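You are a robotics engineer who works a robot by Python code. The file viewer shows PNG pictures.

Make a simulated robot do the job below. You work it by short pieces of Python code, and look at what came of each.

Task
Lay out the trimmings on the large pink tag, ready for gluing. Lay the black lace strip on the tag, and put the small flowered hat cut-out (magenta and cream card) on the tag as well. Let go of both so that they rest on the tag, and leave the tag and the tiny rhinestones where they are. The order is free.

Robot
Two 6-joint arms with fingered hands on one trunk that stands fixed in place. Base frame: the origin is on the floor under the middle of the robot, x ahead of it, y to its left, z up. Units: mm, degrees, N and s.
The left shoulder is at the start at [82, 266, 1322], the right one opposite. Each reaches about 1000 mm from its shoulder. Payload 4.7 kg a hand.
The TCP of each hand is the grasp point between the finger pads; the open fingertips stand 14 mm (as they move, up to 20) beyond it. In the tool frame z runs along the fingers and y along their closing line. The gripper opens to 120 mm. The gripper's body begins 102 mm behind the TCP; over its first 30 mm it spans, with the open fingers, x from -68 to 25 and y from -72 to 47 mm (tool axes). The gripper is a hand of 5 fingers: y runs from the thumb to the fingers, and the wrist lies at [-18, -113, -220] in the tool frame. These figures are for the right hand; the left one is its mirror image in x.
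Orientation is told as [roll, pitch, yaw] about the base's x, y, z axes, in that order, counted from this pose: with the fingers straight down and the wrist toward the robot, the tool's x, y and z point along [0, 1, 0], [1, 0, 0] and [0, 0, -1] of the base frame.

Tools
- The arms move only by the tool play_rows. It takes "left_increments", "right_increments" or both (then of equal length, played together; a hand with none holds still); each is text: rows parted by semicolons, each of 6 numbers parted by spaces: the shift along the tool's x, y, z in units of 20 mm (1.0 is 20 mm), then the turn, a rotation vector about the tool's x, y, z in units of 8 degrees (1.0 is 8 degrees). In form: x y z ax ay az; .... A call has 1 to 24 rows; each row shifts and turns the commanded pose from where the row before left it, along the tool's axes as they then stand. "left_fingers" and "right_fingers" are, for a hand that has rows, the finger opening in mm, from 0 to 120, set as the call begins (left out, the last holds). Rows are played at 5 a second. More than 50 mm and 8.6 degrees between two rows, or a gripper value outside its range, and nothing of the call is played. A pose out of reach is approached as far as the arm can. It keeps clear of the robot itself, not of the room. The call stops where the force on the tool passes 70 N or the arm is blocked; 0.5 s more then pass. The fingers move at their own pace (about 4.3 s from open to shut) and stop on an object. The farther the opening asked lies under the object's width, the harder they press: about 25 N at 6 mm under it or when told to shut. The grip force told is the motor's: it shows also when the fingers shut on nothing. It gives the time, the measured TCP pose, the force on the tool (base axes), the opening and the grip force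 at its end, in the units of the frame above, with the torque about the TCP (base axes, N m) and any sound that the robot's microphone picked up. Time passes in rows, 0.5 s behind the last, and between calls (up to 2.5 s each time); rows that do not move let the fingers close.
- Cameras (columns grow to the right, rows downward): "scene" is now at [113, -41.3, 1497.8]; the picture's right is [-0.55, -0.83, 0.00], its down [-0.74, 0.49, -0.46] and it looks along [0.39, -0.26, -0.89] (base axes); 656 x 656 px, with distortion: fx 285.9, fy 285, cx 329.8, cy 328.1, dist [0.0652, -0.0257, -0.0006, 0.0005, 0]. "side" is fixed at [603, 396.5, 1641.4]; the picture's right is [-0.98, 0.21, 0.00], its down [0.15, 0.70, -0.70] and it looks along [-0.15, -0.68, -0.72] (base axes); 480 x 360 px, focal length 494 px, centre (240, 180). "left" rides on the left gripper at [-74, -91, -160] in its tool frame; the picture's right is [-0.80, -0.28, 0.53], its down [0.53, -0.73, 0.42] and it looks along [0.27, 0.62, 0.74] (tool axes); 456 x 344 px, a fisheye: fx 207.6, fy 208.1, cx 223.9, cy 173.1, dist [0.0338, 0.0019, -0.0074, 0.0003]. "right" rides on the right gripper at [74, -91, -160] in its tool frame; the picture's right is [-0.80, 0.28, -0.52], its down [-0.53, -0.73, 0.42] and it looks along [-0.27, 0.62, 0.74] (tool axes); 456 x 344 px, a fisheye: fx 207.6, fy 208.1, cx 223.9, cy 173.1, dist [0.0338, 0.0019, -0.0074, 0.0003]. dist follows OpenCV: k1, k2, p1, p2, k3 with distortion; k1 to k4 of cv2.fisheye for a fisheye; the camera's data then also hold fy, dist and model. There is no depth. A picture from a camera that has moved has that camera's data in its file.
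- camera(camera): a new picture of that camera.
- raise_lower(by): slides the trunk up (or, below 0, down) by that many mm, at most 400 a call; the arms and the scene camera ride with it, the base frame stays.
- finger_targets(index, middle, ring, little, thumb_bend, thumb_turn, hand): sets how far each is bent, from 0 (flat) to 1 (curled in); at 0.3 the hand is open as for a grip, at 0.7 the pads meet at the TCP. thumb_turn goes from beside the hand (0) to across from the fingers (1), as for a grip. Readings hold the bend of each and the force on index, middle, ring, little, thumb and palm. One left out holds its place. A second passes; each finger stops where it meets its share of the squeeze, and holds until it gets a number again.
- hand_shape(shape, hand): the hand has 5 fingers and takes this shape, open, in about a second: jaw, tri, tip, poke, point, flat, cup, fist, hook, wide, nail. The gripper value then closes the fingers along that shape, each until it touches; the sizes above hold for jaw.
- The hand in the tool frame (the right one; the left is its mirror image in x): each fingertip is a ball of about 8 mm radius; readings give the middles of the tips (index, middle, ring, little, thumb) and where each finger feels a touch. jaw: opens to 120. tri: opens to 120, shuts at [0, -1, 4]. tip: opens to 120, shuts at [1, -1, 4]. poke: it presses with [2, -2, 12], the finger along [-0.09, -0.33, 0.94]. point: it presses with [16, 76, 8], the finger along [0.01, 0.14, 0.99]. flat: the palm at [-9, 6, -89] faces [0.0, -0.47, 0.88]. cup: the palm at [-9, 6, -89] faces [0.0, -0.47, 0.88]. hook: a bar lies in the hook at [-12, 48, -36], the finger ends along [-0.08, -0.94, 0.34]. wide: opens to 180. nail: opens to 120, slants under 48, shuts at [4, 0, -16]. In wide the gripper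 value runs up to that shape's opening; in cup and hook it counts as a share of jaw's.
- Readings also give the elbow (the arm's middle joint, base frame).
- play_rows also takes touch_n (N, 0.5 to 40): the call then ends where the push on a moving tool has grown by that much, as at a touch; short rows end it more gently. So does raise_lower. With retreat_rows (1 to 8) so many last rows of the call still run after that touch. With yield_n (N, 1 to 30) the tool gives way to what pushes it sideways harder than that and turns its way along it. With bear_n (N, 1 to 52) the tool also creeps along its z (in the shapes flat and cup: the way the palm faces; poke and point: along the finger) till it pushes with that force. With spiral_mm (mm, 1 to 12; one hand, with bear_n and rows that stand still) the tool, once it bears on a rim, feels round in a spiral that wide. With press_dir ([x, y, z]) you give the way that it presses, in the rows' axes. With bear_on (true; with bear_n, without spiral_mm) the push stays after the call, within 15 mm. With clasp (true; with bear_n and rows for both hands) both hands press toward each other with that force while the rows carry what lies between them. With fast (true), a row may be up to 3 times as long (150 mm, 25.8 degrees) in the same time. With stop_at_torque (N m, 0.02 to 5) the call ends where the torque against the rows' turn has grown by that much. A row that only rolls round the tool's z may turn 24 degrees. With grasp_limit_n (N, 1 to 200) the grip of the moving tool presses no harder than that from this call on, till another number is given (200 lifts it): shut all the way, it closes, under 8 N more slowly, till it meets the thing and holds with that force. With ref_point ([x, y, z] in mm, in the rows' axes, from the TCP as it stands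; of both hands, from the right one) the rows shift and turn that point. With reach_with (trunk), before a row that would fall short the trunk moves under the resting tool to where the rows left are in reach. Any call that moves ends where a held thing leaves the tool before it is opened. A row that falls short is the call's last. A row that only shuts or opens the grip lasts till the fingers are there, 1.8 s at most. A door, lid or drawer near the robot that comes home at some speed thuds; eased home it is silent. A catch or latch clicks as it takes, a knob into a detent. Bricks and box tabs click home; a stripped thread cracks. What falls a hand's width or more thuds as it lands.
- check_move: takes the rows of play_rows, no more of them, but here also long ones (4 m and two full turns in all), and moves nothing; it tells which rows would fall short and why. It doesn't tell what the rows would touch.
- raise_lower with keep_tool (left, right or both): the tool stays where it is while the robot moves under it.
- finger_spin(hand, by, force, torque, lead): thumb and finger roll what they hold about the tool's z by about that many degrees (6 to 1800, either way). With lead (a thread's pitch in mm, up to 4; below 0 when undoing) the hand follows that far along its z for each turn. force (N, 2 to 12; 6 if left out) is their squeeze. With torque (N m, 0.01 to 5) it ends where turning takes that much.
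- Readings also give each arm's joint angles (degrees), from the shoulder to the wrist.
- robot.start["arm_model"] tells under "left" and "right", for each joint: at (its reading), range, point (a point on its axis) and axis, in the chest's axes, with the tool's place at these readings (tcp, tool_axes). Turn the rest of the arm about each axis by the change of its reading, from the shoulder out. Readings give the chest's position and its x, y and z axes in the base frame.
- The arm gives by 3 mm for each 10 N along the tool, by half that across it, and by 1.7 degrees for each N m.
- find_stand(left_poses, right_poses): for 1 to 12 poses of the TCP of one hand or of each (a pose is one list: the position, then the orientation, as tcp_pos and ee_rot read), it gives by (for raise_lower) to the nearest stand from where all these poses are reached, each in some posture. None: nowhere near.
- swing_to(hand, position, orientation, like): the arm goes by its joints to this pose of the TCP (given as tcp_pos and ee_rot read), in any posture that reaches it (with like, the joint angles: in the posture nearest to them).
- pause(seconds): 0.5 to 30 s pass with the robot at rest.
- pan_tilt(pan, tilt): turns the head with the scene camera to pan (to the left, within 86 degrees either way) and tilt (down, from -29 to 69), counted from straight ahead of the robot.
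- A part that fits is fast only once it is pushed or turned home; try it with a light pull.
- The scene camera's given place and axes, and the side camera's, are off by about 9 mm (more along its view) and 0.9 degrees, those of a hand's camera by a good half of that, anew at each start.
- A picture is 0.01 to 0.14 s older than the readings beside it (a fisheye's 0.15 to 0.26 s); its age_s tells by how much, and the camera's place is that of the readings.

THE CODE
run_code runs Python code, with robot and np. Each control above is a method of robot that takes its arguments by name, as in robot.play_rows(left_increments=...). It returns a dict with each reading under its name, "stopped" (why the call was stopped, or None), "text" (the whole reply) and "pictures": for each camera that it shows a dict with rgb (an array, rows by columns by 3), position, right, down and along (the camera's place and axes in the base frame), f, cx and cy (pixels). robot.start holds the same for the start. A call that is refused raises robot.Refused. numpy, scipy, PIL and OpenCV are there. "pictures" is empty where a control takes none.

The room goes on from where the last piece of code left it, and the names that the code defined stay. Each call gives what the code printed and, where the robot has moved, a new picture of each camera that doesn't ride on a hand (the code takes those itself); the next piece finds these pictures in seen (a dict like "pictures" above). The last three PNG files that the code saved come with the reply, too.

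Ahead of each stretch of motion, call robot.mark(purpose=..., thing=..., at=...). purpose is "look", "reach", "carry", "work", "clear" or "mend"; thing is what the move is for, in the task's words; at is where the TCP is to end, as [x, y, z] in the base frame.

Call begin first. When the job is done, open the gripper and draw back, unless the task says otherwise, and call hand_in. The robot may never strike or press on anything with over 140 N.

Request:
begin()

```text
The code runs in /workdir/runs/start0.
clock: 0.0
left_tcp_pos: [728.7, 264.4, 945.6]
left_ee_rot: [0.0, 0.2, 0.0]
left_ft_force: [0.2, -0.4, 1.2]
left_moment: [0.02, 0.0, 0.0]
left_grip_width: 119.6
left_grip_force: 0.1
left_shape: jaw
left_bend: [0.3, 0.3, 0.3, 0.3, 0.3, 0.97]
left_finger forces: [0.0, 0.0, 0.0, 0.0, 0.0, 0.0]
left_fingertips: [[-7.0, 67.6, 4.1], [13.1, 68.3, 5.5], [33.7, 69.4, 0.4], [51.5, 67.2, -22.0], [0.1, -68.9, 2.9]]
left_joint angles: [33.2, 13.4, 0.0, 97.2, 9.9, -92.0, 10.6]
left_elbow: [341.6, 340.2, 990.0]
right_tcp_pos: [391.1, -592.4, 944.9]
right_ee_rot: [0.1, 0.1, 0.1]
right_ft_force: [-0.1, -0.4, -0.1]
right_moment: [-0.02, 0.03, -0.01]
right_grip_width: 119.6
right_grip_force: 0.0
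right_shape: jaw
right_bend: [0.3, 0.3, 0.3, 0.3, 0.3, 0.97]
right_finger forces: [0.0, 0.1, 0.0, 0.0, 0.0, 0.0]
right_fingertips: [[7.0, 68.1, 4.5], [-13.7, 68.2, 4.7], [-33.0, 69.1, -0.1], [-51.5, 67.1, -21.8], [0.0, -68.7, 2.8]]
right_joint angles: [-39.7, 96.6, 0.0, 121.1, 36.8, -23.8, 58.4]
right_elbow: [28.5, -690.0, 1370.6]
trunk travel left (down, up): [-795.0, 145.0]
chest position: [4.1, -2.5, 1318.7]
chest axes: [[1.0, -0.0002, -0.0031], [0.0002, 1.0, 0.0017], [0.0031, -0.0017, 1.0]]
head pan, tilt: [-33.6, 62.2]
at 0 s; pictures: scene, side
```

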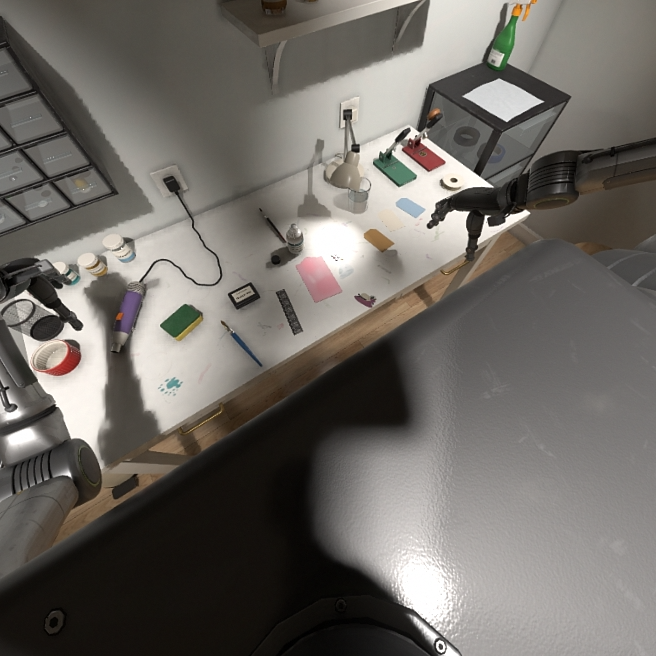

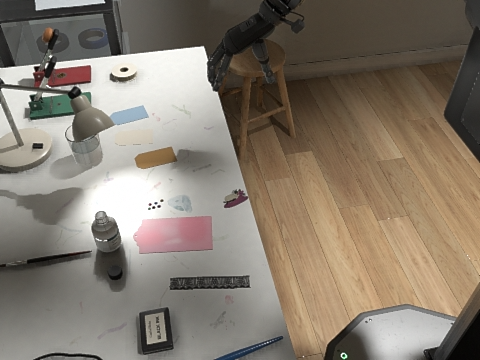

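```python
from PIL import Image
import cv2
print(robot.start.keys())
for k,v in robot.start['pictures'].items():
    print(k,{a:(b if a!='rgb' else b.shape) for a,b in v.items()})
print(robot.start['arm_model'])
P0=robot.start['pictures']
def crop(pic,box,sc,name):
    im=Image.fromarray(pic['rgb'] if isinstance(pic,dict) else pic).crop(box)
    im=im.resize((im.width*sc,im.height*sc),Image.BICUBIC); im.save(name)
crop(P0['scene'],(250,215,410,355),6,'a.png')
crop(P0['side'],(120,170,280,310),6,'b.png')
```

```text
dict_keys(['stopped', 'text', 'clock', 'left_tcp_pos', 'left_ee_rot', 'left_ft_force', 'left_moment', 'left_grip_width', 'left_grip_force', 'left_shape', 'left_bend', 'left_finger forces', 'left_fingertips', 'left_joint angles', 'left_elbow', 'right_tcp_pos', 'right_ee_rot', 'right_ft_force', 'right_moment', 'right_grip_width', 'right_grip_force', 'right_shape', 'right_bend', 'right_finger forces', 'right_fingertips', 'right_joint angles', 'right_elbow', 'trunk travel left (down, up)', 'chest position', 'chest axes', 'head pan, tilt', 'pictures', 'arm_model'])
scene {'position': array([ 113. ,  -41.3, 1497.8]), 'right': array([-5.531e-01, -8.331e-01,  3.000e-04]), 'down': array([-0.7384,  0.49  , -0.4633]), 'along': array([ 0.3858, -0.2565, -0.8862]), 'f': 285.9, 'cx': 329.8, 'cy': 328.1, 'fy': 285.0, 'dist': array([ 0.0652, -0.0257, -0.0006,  0.0005,  0.    ]), 'model': 'radial', 'age_s': 0.049, 'rgb': (656, 656, 3)}
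right {'position': array([ 302. , -517.5, 1105.3]), 'right': array([ 0.2826, -0.8042,  0.5229]), 'down': array([-0.7329, -0.5328, -0.4232]), 'along': array([ 0.6189, -0.2636, -0.74  ]), 'f': 207.6, 'cx': 223.9, 'cy': 173.1, 'fy': 208.1, 'dist': array([ 0.0338,  0.0019, -0.0074,  0.0003]), 'model': 'fisheye', 'age_s': 0.206, 'rgb': (344, 456, 3)}
left {'position': array([ 639. ,  189.7, 1104.2]), 'right': array([-0.2797, -0.8043, -0.5243]), 'down': array([-0.7335,  0.5313, -0.4238]), 'along': array([ 0.6195,  0.2661, -0.7386]), 'f': 207.6, 'cx': 223.9, 'cy': 173.1, 'fy': 208.1, 'dist': array([ 0.0338,  0.0019, -0.0074,  0.0003]), 'model': 'fisheye', 'age_s': 0.191, 'rgb': (344, 456, 3)}
side {'position': array([ 603. ,  396.5, 1641.4]), 'right': array([-0.9782,  0.2078,  0.    ]), 'down': array([ 0.1486,  0.6997, -0.6988]), 'along': array([-0.1452, -0.6836, -0.7153]), 'f': 494.5, 'cx': 240.0, 'cy': 180.0, 'age_s': 0.062, 'rgb': (360, 480, 3)}
{'left': {'at': [33.16, 13.44, 0.0, 97.15, 9.94, -91.96, 10.62], 'range': [[-66.0, 170.0], [-23.0, 147.0], [0.0, 0.0], [2.0, 144.0], [-164.0, 164.0], [-115.0, 115.0], [-172.0, 172.0]], 'point': [[66.0, 193.5, 0.2], [78.2, 267.9, 3.6], [148.4, 291.4, -100.9], [339.3, 340.9, -327.8], [439.7, 327.1, -286.9], [608.4, 286.7, -148.8], [641.7, 286.6, -192.6]], 'axis': [[0.0009, -0.9558, -0.2939], [0.8356, -0.1608, 0.5253], [0.0, 0.0, 0.0], [-0.035, -0.9699, -0.2412], [-0.7608, 0.1823, -0.6229], [-0.1463, -0.9832, -0.1091], [-0.6059, 0.0019, 0.7955]], 'slides': [False, False, False, False, False, False, False], 'tcp': [722.9, 268.3, -368.5], 'tool_axes': [[-0.0003, 1.0, -0.0026], [1.0, 0.0003, 0.0051], [0.0052, -0.0026, -1.0]]}, 'right': {'at': [-39.68, 96.6, 0.0, 121.1, 36.8, -23.8, 58.42], 'range': [[-66.0, 170.0], [-23.0, 147.0], [0.0, 0.0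], [2.0, 144.0], [-164.0, 164.0], [-115.0, 115.0], [-172.0, 172.0]], 'point': [[66.0, -189.1, 0.8], [51.7, -263.1, 5.8], [36.6, -388.7, 25.9], [26.4, -687.9, 53.0], [111.3, -682.4, -15.5], [271.2, -606.1, -148.7], [304.5, -606.1, -192.5]], 'axis': [[-0.0009, -0.9548, 0.2971], [-0.7715, 0.1897, 0.6073], [0.0, 0.0, 0.0], [0.6252, 0.0492, 0.7789], [0.7215, 0.3442, -0.6008], [0.6789, -0.5223, 0.5161], [0.6052, 0.0, -0.7961]], 'slides': [False, False, False, False, False, False, False], 'tcp': [385.6, -588.3, -368.5], 'tool_axes': [[-0.0013, 1.0, -0.001], [1.0, 0.0013, 0.0042], [0.0042, -0.001, -1.0]]}}
at 0 s; pictures: a.png, b.png
```

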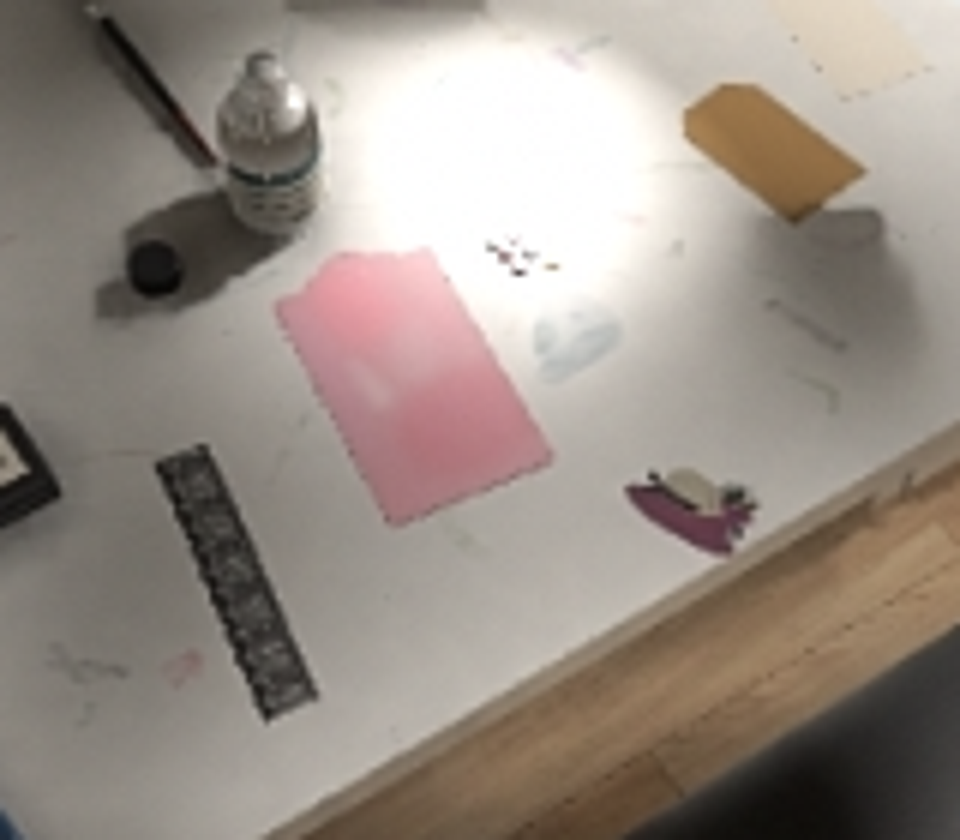

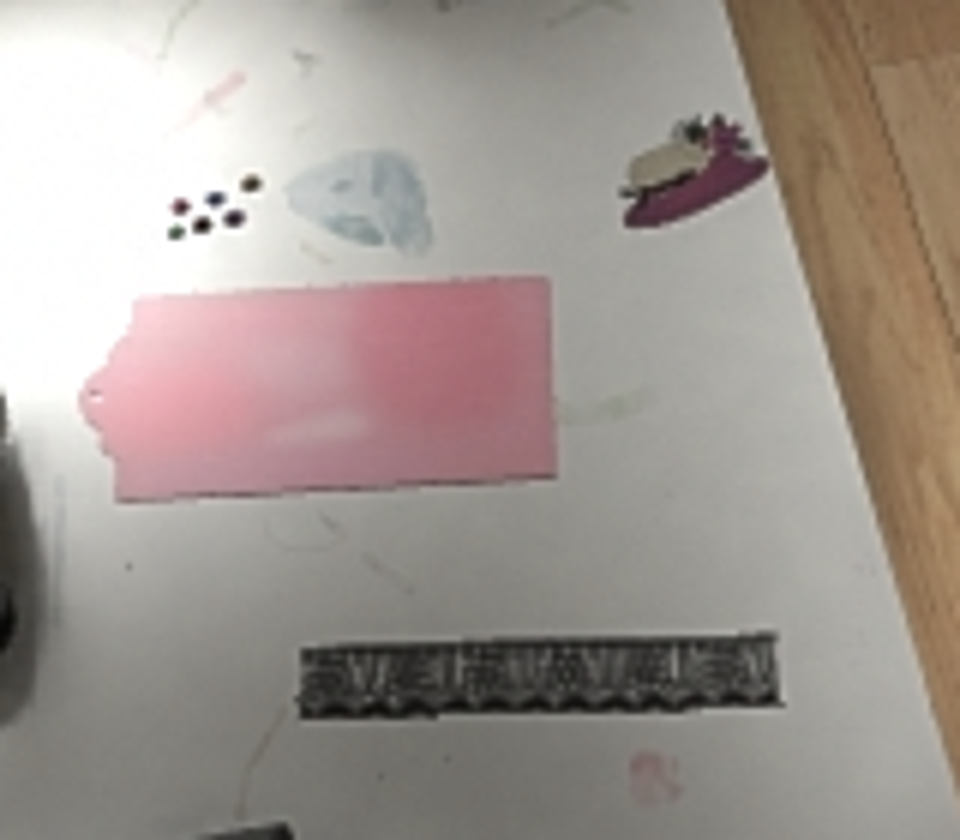

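```python
np.set_printoptions(precision=1,suppress=True,linewidth=160)
def Kmat(p): return np.array([[p['f'],0,p['cx']],[0,p.get('fy',p['f']),p['cy']],[0,0,1.]])
def ray(p,uv):
    uv=np.array(uv,float).reshape(1,1,2); K=Kmat(p)
    m=p.get('model')
    if m=='fisheye': n=cv2.fisheye.undistortPoints(uv,K,np.array(p['dist'],float)).ravel()
    elif m=='radial': n=cv2.undistortPoints(uv,K,np.array(p['dist'],float)).ravel()
    else: n=np.array([(uv[0,0,0]-p['cx'])/p['f'],(uv[0,0,1]-p['cy'])/p['f']])
    d=n[0]*p['right']+n[1]*p['down']+p['along']
    return np.array(p['position'],float),d/np.linalg.norm(d)
def onz(p,uv,z):
    o,d=ray(p,uv); return o+d*(z-o[2])/d[2]
def tri(obs):
    A=np.zeros((3,3));b=np.zeros(3);rs=[ray(p,uv) for p,uv in obs]
    for o,d in rs:
        M=np.eye(3)-np.outer(d,d);A+=M;b+=M@o
    x=np.linalg.solve(A,b)
    return x,[round(float(np.linalg.norm(np.cross(x-o,d))),1) for o,d in rs]
def proj(p,X):
    X=np.atleast_2d(np.array(X,float));R=np.array([p['right'],p['down'],p['along']])
    c=(X-p['position'])@R.T;K=Kmat(p);m=p.get('model')
    if m=='fisheye': return cv2.fisheye.projectPoints(c.reshape(-1,1,3),np.zeros(3),np.zeros(3),K,np.array(p['dist'],float))[0].reshape(-1,2)
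    return cv2.projectPoints(c.reshape(-1,1,3),np.zeros(3),np.zeros(3),K,np.array(p['dist'],float) if m=='radial' else None)[0].reshape(-1,2)
A=lambda u,v:(250+(u+.5)/6-.5,215+(v+.5)/6-.5)
B=lambda u,v:(120+(u+.5)/6-.5,170+(v+.5)/6-.5)
pairs={'tag near R':((555,459),(550,277)),'tag near L':((394,527),(556,479)),'tag far L':((275,303),(116,502)),'tag far R':((430,247),(135,299)),
'lace far L':((154,462),(300,718)),'lace far R':((206,444),(302,648)),'lace near R':((320,697),(777,633)),'lace near L':((267,721),(782,706)),'hat tip far':((625,489),(624,224)),'hat tip near':((730,555),(768,162))}
for k,(a,b) in pairs.items():
    print(k,*tri([(P0['scene'],A(*a)),(P0['side'],B(*b))]))
crop(P0['right'],(0,0,456,344),2,'a.png');crop(P0['left'],(0,0,456,344),2,'b.png');crop(P0['scene'],(100,100,560,460),3,'c.png')
```

```text
tag near R [ 516.3 -352.4  761.3] [6.4, 6.4]
tag near L [ 530.4 -262.3  754.5] [7.2, 7.2]
tag far L [ 689.6 -285.9  754.2] [7.0, 7.0]
tag far R [ 674.9 -377.9  757.2] [5.9, 5.9]
lace far L [ 633.8 -180.3  754.2] [6.6, 6.6]
lace far R [ 629.8 -208.9  753.1] [6.4, 6.4]
lace near R [ 466.3 -179.5  756.1] [7.8, 7.8]
lace near L [ 470.8 -152.1  752.9] [7.8, 7.8]
hat tip far [ 482.6 -373.2  760. ] [5.4, 5.4]
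hat tip near [ 420.1 -392.6  761.8] [5.7, 5.7]
at 0 s; pictures: a.png, b.png, c.png
```

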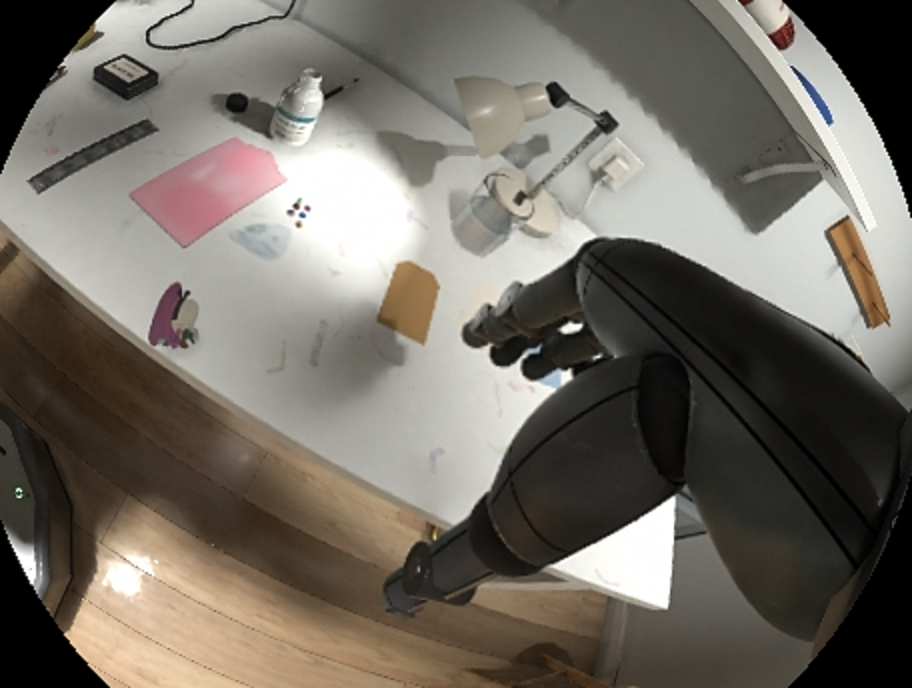

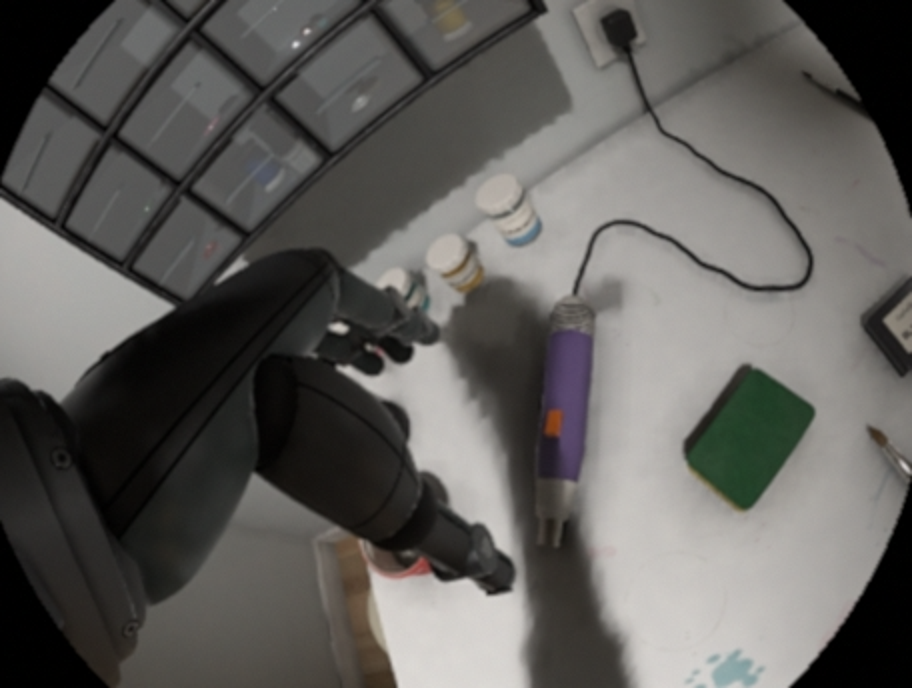

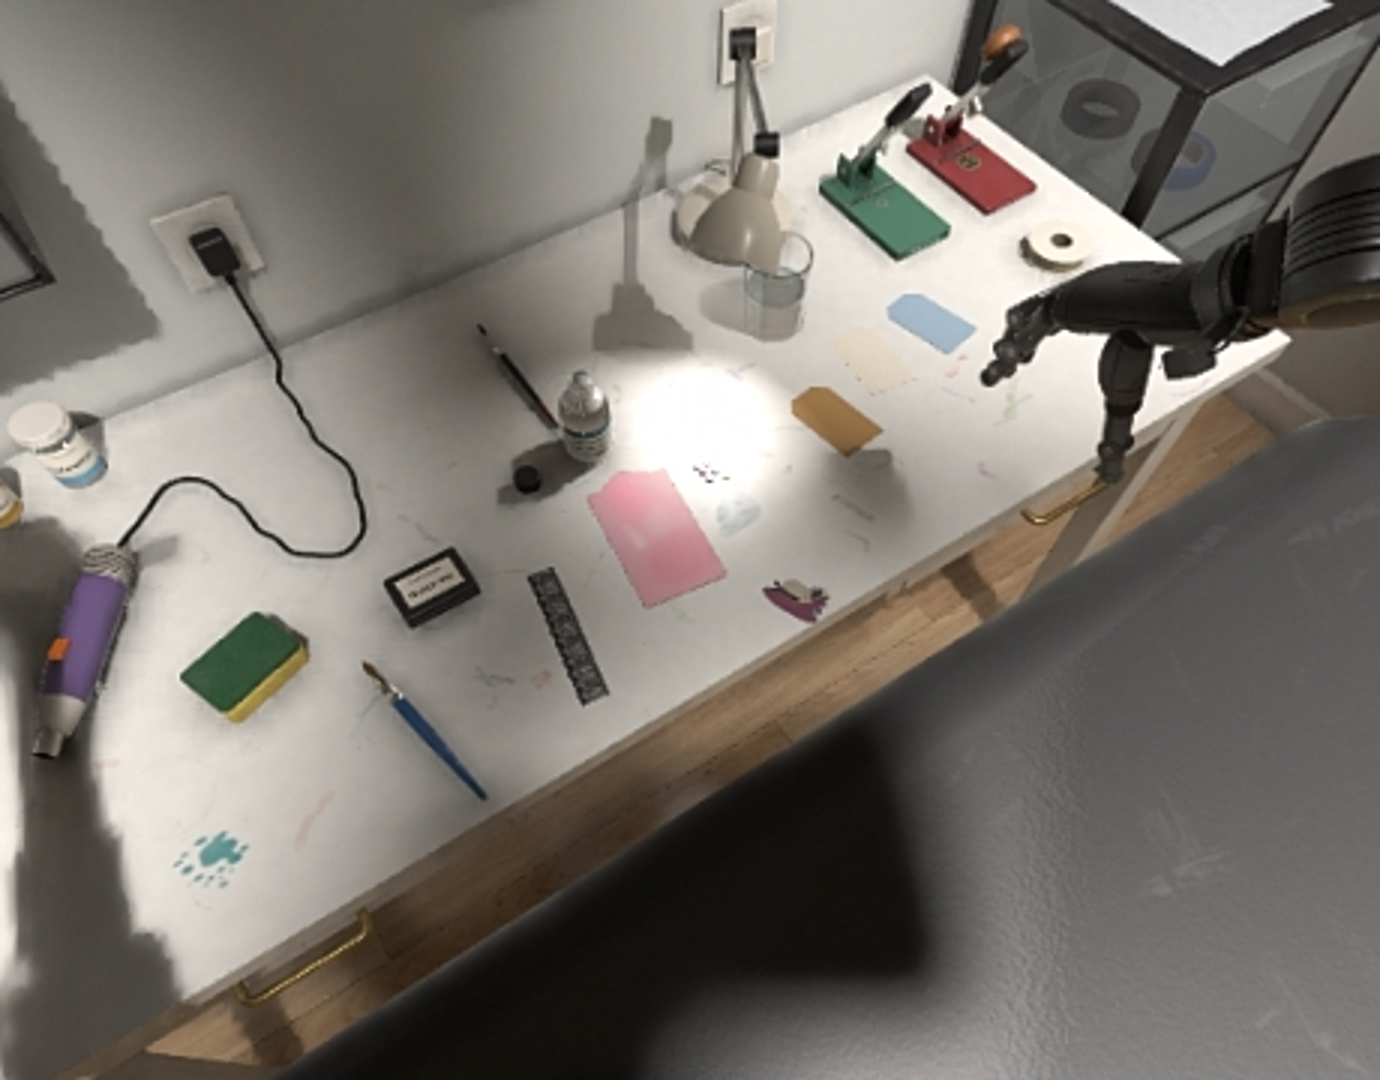

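```python
def avgpic(name,n=6):
    ps=[robot.camera(camera=name)['pictures'][name] for i in range(n)]
    p=dict(ps[-1]);p['rgb']=np.mean([q['rgb'].astype(float) for q in ps],0).round().astype(np.uint8);return p
R0=avgpic('right',3)
r=robot.camera(camera='side');print(r['text'])
crop(R0,(0,40,170,190),6,'a.png')
crop(R0,(60,130,120,190),16,'b.png')
crop(P0['side'],(215,180,260,215),22,'c.png')
```

```text
taken
at 0 s; pictures: a.png, b.png, c.png
```

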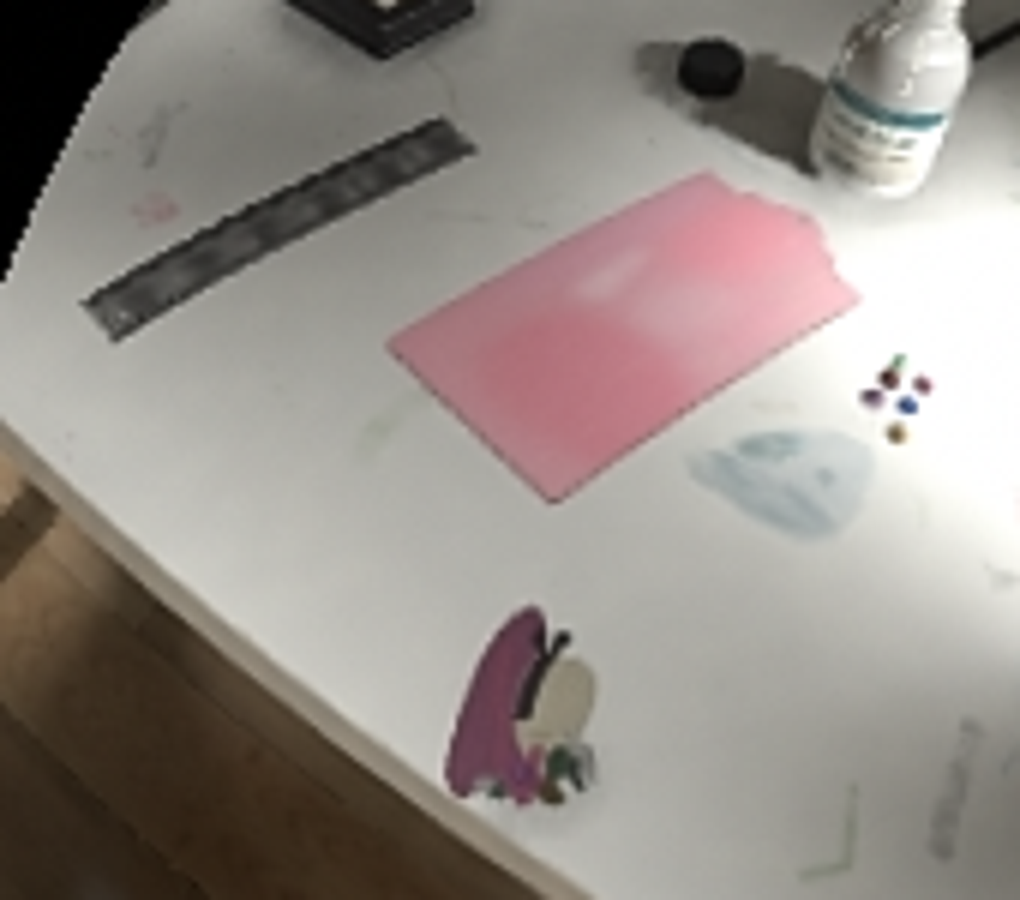

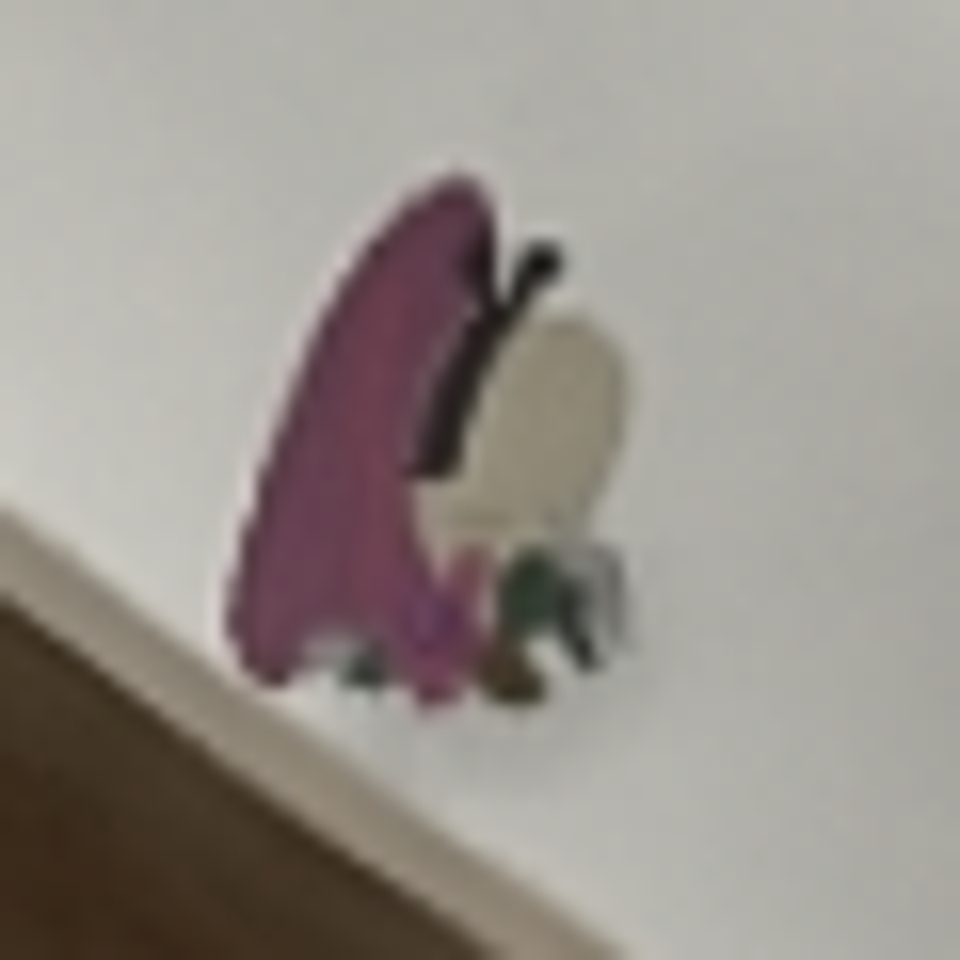

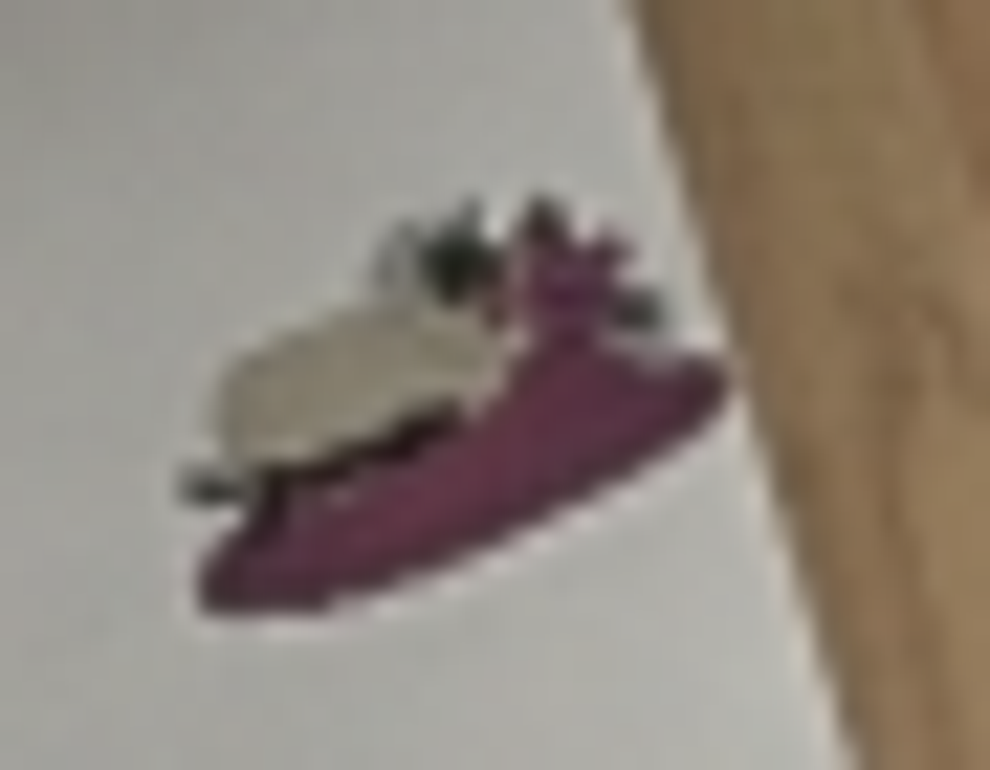

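```python
from scipy.optimize import least_squares
from scipy.spatial.transform import Rotation as Rot
C=lambda u,v:((u+.5)/6-.5,40+(v+.5)/6-.5)
rp={'tag near R':(553,503),'tag near L':(387,345),'tag far L':(708,170),'tag far R':(862,298),'lace far L':(443,117),'lace far R':(478,150),'lace near R':(114,344),'lace near L':(79,304),'hat tip far':(533,604),'hat tip near':(457,797)}
def adj(p,d):
    q=dict(p);R=Rot.from_rotvec(np.radians(d[3:6])).as_matrix()
    q['position']=p['position']+d[:3]
    for k in('right','down','along'):q[k]=R@p[k]
    return q
keys=list(pairs)
obs={'scene':[A(*pairs[k][0]) for k in keys],'side':[B(*pairs[k][1]) for k in keys],'right':[C(*rp[k]) for k in keys]}
X0=np.array([tri([(P0['scene'],obs['scene'][i]),(P0['side'],obs['side'][i])])[0] for i in range(len(keys))])
cams=['scene','side','right']
def res(x):
    z=x[18];X=np.c_[x[19:].reshape(-1,2),np.full(len(keys),z)];out=[]
    for i,c in enumerate(cams):
        d=x[6*i:6*i+6];out+=list(((proj(adj(P0[c],d),X)-np.array(obs[c]))/0.4).ravel())
        s=0.55 if c=='right' else 1
        out+=list(d[:3]/(6*s))+list(d[3:]/(0.55*s))
    return np.array(out)
s=least_squares(res,np.r_[np.zeros(18),755,X0[:,:2].ravel()])
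print(s.cost,s.x[:18].reshape(3,6).round(2),s.x[18]);print(np.sqrt(np.diag(np.linalg.inv(s.jac.T@s.jac)))[18:22])
for k,x in zip(keys,s.x[19:].reshape(-1,2)):print(k,x)
D={c:s.x[6*i:6*i+6] for i,c in enumerate(cams)};ZT=s.x[18]
def ortho(p,z,xr,yr,sc=3,grid=20):
    xs=np.arange(xr[1],xr[0],-1/sc);ys=np.arange(yr[1],yr[0],-1/sc)
    XX,YY=np.meshgrid(xs,ys,indexing='ij')
    X=np.c_[XX.ravel(),YY.ravel(),np.full(XX.size,z)]
    c=(X-p['position'])@np.array([p['right'],p['down'],p['along']]).T
    a=c[:,0]/c[:,2];b=c[:,1]/c[:,2];r=np.hypot(a,b)+1e-9;m=p.get('model')
    if m=='fisheye':
        k=p['dist'];t=np.arctan(r);f=t*(1+k[0]*t**2+k[1]*t**4+k[2]*t**6+k[3]*t**8)/r;a2,b2=a*f,b*f
    elif m=='radial':
        k=p['dist'];f=1+k[0]*r**2+k[1]*r**4;a2=a*f+2*k[2]*a*b+k[3]*(r*r+2*a*a);b2=b*f+k[2]*(r*r+2*b*b)+2*k[3]*a*b
    else:a2,b2=a,b
    u=(a2*p['f']+p['cx']).reshape(XX.shape).astype(np.float32);v=(b2*p.get('fy',p['f'])+p['cy']).reshape(XX.shape).astype(np.float32)
    im=cv2.remap(np.ascontiguousarray(p['rgb']),u,v,cv2.INTER_CUBIC)
    if grid:
        ov=im.copy()
        for x in range(int(np.ceil(xr[0]/grid))*grid,int(xr[1]),grid):
            r_=int((xr[1]-x)*sc);cv2.line(ov,(0,r_),(im.shape[1],r_),(0,120,255),1);cv2.putText(im,str(x),(2,r_-2),0,0.4,(255,0,0),1);cv2.putText(ov,str(x),(2,r_-2),0,0.4,(255,0,0),1)
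        for y in range(int(np.ceil(yr[0]/grid))*grid,int(yr[1]),grid):
            c_=int((yr[1]-y)*sc);cv2.line(ov,(c_,0),(c_,im.shape[0]),(0,120,255),1);cv2.putText(im,str(y),(c_+2,12),0,0.4,(255,0,0),1);cv2.putText(ov,str(y),(c_+2,12),0,0.4,(255,0,0),1)
        im=cv2.addWeighted(im,.7,ov,.3,0)
    return im
for c,n in zip(cams,'abc'):
    Image.fromarray(ortho(adj(R0 if c=='right' else P0[c],D[c]),ZT,(380,780),(-480,-100),sc=2.5)).save(n+'.png')
```

```text
10.758006612455002 [[-6.4  6.2  7.6  0.4  0.3 -0.1]
 [-1.1 -7.6 -0.3  0.2 -0.1 -0. ]
 [ 2.2  0.4 -2.2  0.   0.1  0. ]] 754.9283771953865
[5.  3.5 3.2 3.5]
tag near R [ 514.5 -351.7]
tag near L [ 527.7 -258. ]
tag far L [ 686.4 -281. ]
tag far R [ 672.4 -374.6]
lace far L [ 630.9 -176.2]
lace far R [ 626.6 -204.1]
lace near R [ 463.7 -175.6]
lace near L [ 467.5 -146.8]
hat tip far [ 480.6 -371.8]
hat tip near [ 417.  -393.2]
at 0 s; pictures: a.png, b.png, c.png
```

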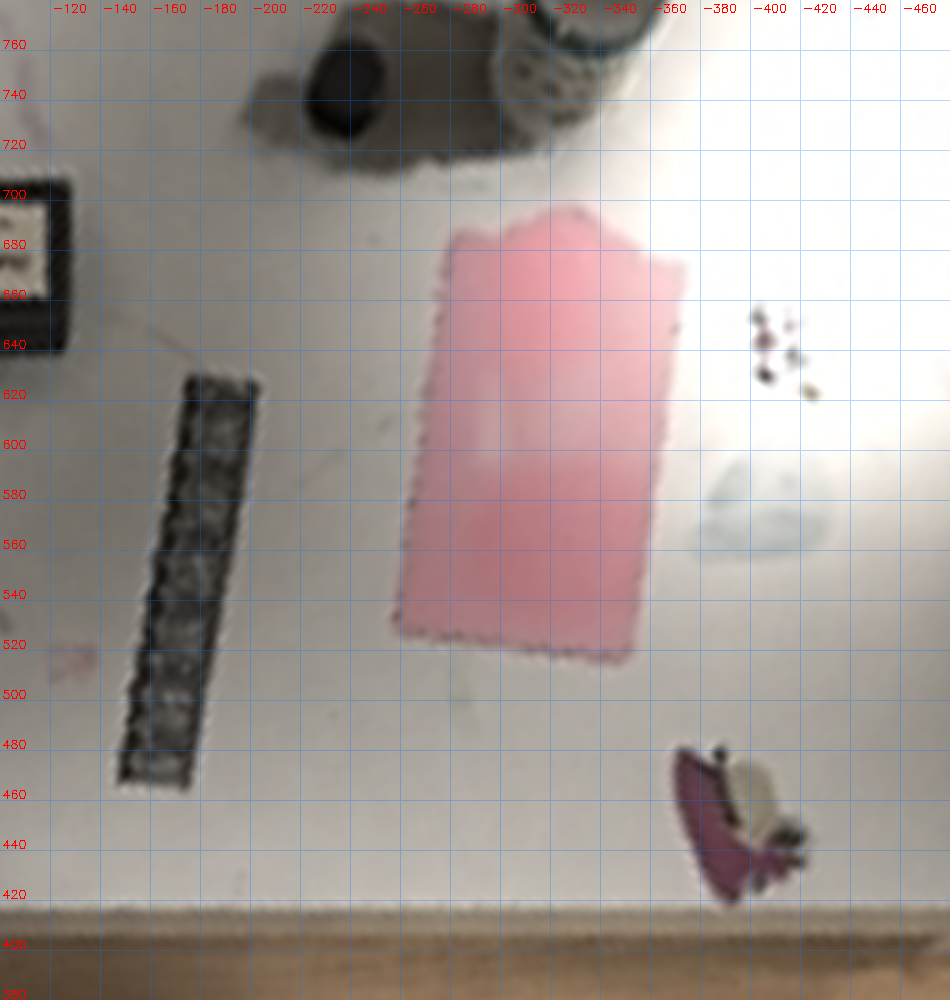

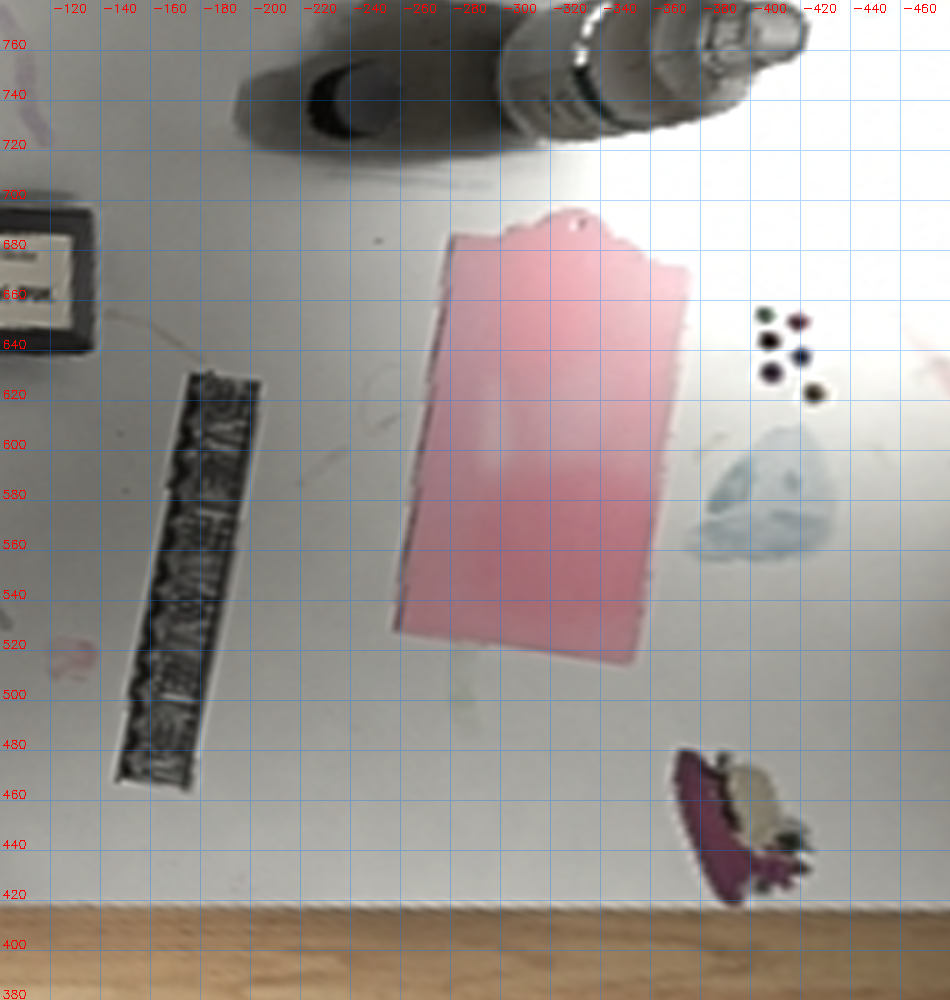

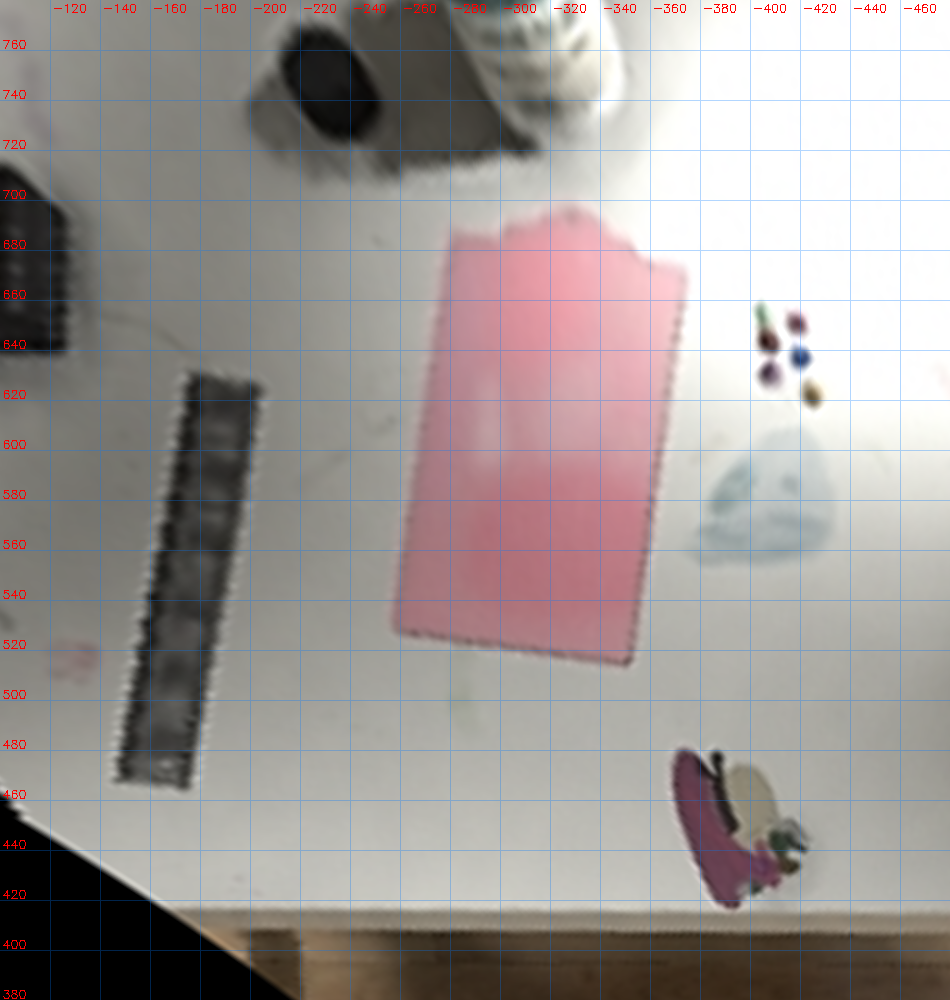

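```python
S0=avgpic('side',4);E0=avgpic('scene',4)
cs,cd,cr=adj(E0,D['scene']),adj(S0,D['side']),adj(R0,D['right'])
Cc=lambda u,v:(100+(u+.5)/3-.5,100+(v+.5)/3-.5)
print('bottle top',tri([(cs,Cc(582,377)),(cd,(100.5,214)),(cr,(311/2,74/2))]))
print('lamp joint',tri([(cs,Cc(766,143)),(cr,(557/2,95/2))]))
print('lamp rim left',tri([(cs,Cc(692,238)),(cr,(456/2,80/2))]))
ims=[ortho(c,ZT,(400,600),(-500,-340),sc=4,grid=10*2) for c in (cs,cd,cr)]
Image.fromarray(np.hstack(ims)).save('a.png')
ims=[ortho(c,ZT,(405,495),(-435,-360),sc=8,grid=10) for c in (cs,cd,cr)]
Image.fromarray(np.hstack(ims)).save('b.png')
crop(S0,(162,268,258,298),16,'c.png')
RB=np.array([[0,1,0],[1,0,0],[0,0,-1.]]).T
def Rof(rpy): return Rot.from_euler('xyz',rpy,degrees=True).as_matrix()@RB
def rpyof(R): return Rot.from_matrix(R@RB.T).as_euler('xyz',degrees=True)
AM=robot.start['arm_model']['right'];CH=np.array(robot.start['chest position']);CA=np.array(robot.start['chest axes']).T
def fk(q,AM=AM):
    R=np.eye(3);t=np.zeros(3);pts=[]
    for i in range(7):
        a=np.array(AM['axis'][i]);p=np.array(AM['point'][i]);pts.append(CA@(R@p+t)+CH)
        Ri=Rot.from_rotvec(a*np.radians(q[i]-AM['at'][i])).as_matrix()
        t=t+R@(p-Ri@p);R=R@Ri
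    return CA@(R@np.array(AM['tcp'])+t)+CH,CA@R@np.array(AM['tool_axes']).T,np.array(pts)
def ik(p,R,q0,AM=AM):
    idx=[0,1,3,4,5,6];rg=np.array(AM['range'])[idx]
    def f(x):
        q=np.zeros(7);q[idx]=x;P,Q,_=fk(q,AM);return np.r_[P-p,200*Rot.from_matrix(Q@R.T).as_rotvec()]
    s=least_squares(f,np.clip(np.array(q0)[idx],rg[:,0]+.01,rg[:,1]-.01),bounds=(rg[:,0],rg[:,1]));q=np.zeros(7);q[idx]=s.x;return q,np.linalg.norm(s.fun)
q=robot.start['right_joint angles']
for p,o in [((420,-470,815),(0,0,-3)),((495,-166,767),(0,0,-10)),((660,-300,900),(0,0,-8)),((555,-285,770),(0,0,-8))]:
    q,e=ik(np.array(p),Rof(o),q);print(p,o,q,round(e,1),fk(q)[2][[3,5]].round().tolist())
q1=q
for sg in ([20,50,80,108],[-30,-50,-71]):
    q=q1
    for y in sg:
        q,e=ik(np.array([452,-392,760]),Rof((0,0,y)),q);print(y,q,round(e,1),fk(q)[2][[3,5]].round().tolist())
q=q1
for pt in (-15,-30,-45,-60,-75):
    q,e=ik(np.array([405,-395,755]),Rof((0,pt,0)),q);print('pitch',pt,q,round(e,1),fk(q)[2][[3,5]].round().tolist())
```

```text
bottle top (array([ 748.1, -324.6,  851.4]), [1.3, 0.4, 1.6])
lamp joint (array([ 780.5, -570.2,  989.1]), [0.7, 0.7])
lamp rim left (array([ 766.9, -474.4,  935.9]), [0.7, 0.7])
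(420, -470, 815) (0, 0, -3) [-16.2  42.7   0.  122.   28.9 -63.5  21.8] 0.0 [[-13.0, -554.0, 1012.0], [306.0, -482.0, 1035.0]]
(495, -166, 767) (0, 0, -10) [ -6.2 -20.9   0.  114.9 -21.2 -70.4  -0.9] 0.0 [[64.0, -115.0, 919.0], [380.0, -164.0, 987.0]]
(660, -300, 900) (0, 0, -8) [ 22.5  13.2   0.  106.5   5.1 -91.9  15.9] 0.0 [[271.0, -351.0, 948.0], [545.0, -302.0, 1120.0]]
(555, -285, 770) (0, 0, -8) [  3.2   4.2   0.  109.5  -1.9 -76.    9.9] 0.0 [[127.0, -298.0, 896.0], [440.0, -287.0, 990.0]]
20 [ -9.8  29.8   0.  112.7  37.9 -64.1 -12.7] 0.0 [[27.0, -479.0, 949.0], [351.0, -448.0, 980.0]]
50 [ -4.8  34.6   0.  104.2  60.8 -70.4 -46.3] 0.0 [[66.0, -510.0, 966.0], [393.0, -490.0, 980.0]]
80 [  2.7  34.6   0.   94.9  70.7 -87.2 -75.2] 0.0 [[123.0, -509.0, 969.0], [450.0, -507.0, 980.0]]
108 [   9.9   31.5    0.    87.4   68.4 -105.7  -98.8] 0.0 [[177.0, -487.0, 966.0], [504.0, -494.0, 980.0]]
-30 [ -9.7  13.3   0.  119.   -6.  -77.7  32.7] 0.0 [[26.0, -365.0, 904.0], [345.0, -351.0, 980.0]]
-50 [ -6.9   7.2   0.  117.6 -20.4 -86.2  47.2] 0.0 [[49.0, -321.0, 895.0], [365.0, -317.0, 980.0]]
-71 [ -2.6   3.3   0.  113.8 -31.5 -96.6  62.9] 0.0 [[83.0, -292.0, 892.0], [398.0, -291.0, 980.0]]
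pitch -15 [-24.9  22.4   0.  119.   17.6 -41.2   5.4] 0.0 [[-89.0, -421.0, 951.0], [238.0, -413.0, 938.0]]
pitch -30 [-29.6  19.3   0.  113.   23.  -16.5  -4.2] 0.0 [[-123.0, -396.0, 957.0], [197.0, -413.0, 889.0]]
pitch -45 [-30.8  16.4   0.  103.2 -15.2  10.3  31.3] 0.0 [[-132.0, -374.0, 954.0], [169.0, -413.0, 830.0]]
pitch -60 [-28.3  14.2   0.   90.1   0.6  34.9  14.1] 0.0 [[-114.0, -360.0, 942.0], [157.0, -413.0, 767.0]]
pitch -75 [-22.5  12.7   0.   74.    3.7  60.   10.9] 0.0 [[-72.0, -354.0, 923.0], [163.0, -413.0, 702.0]]
at 0 s; pictures: a.png, b.png, c.png
```

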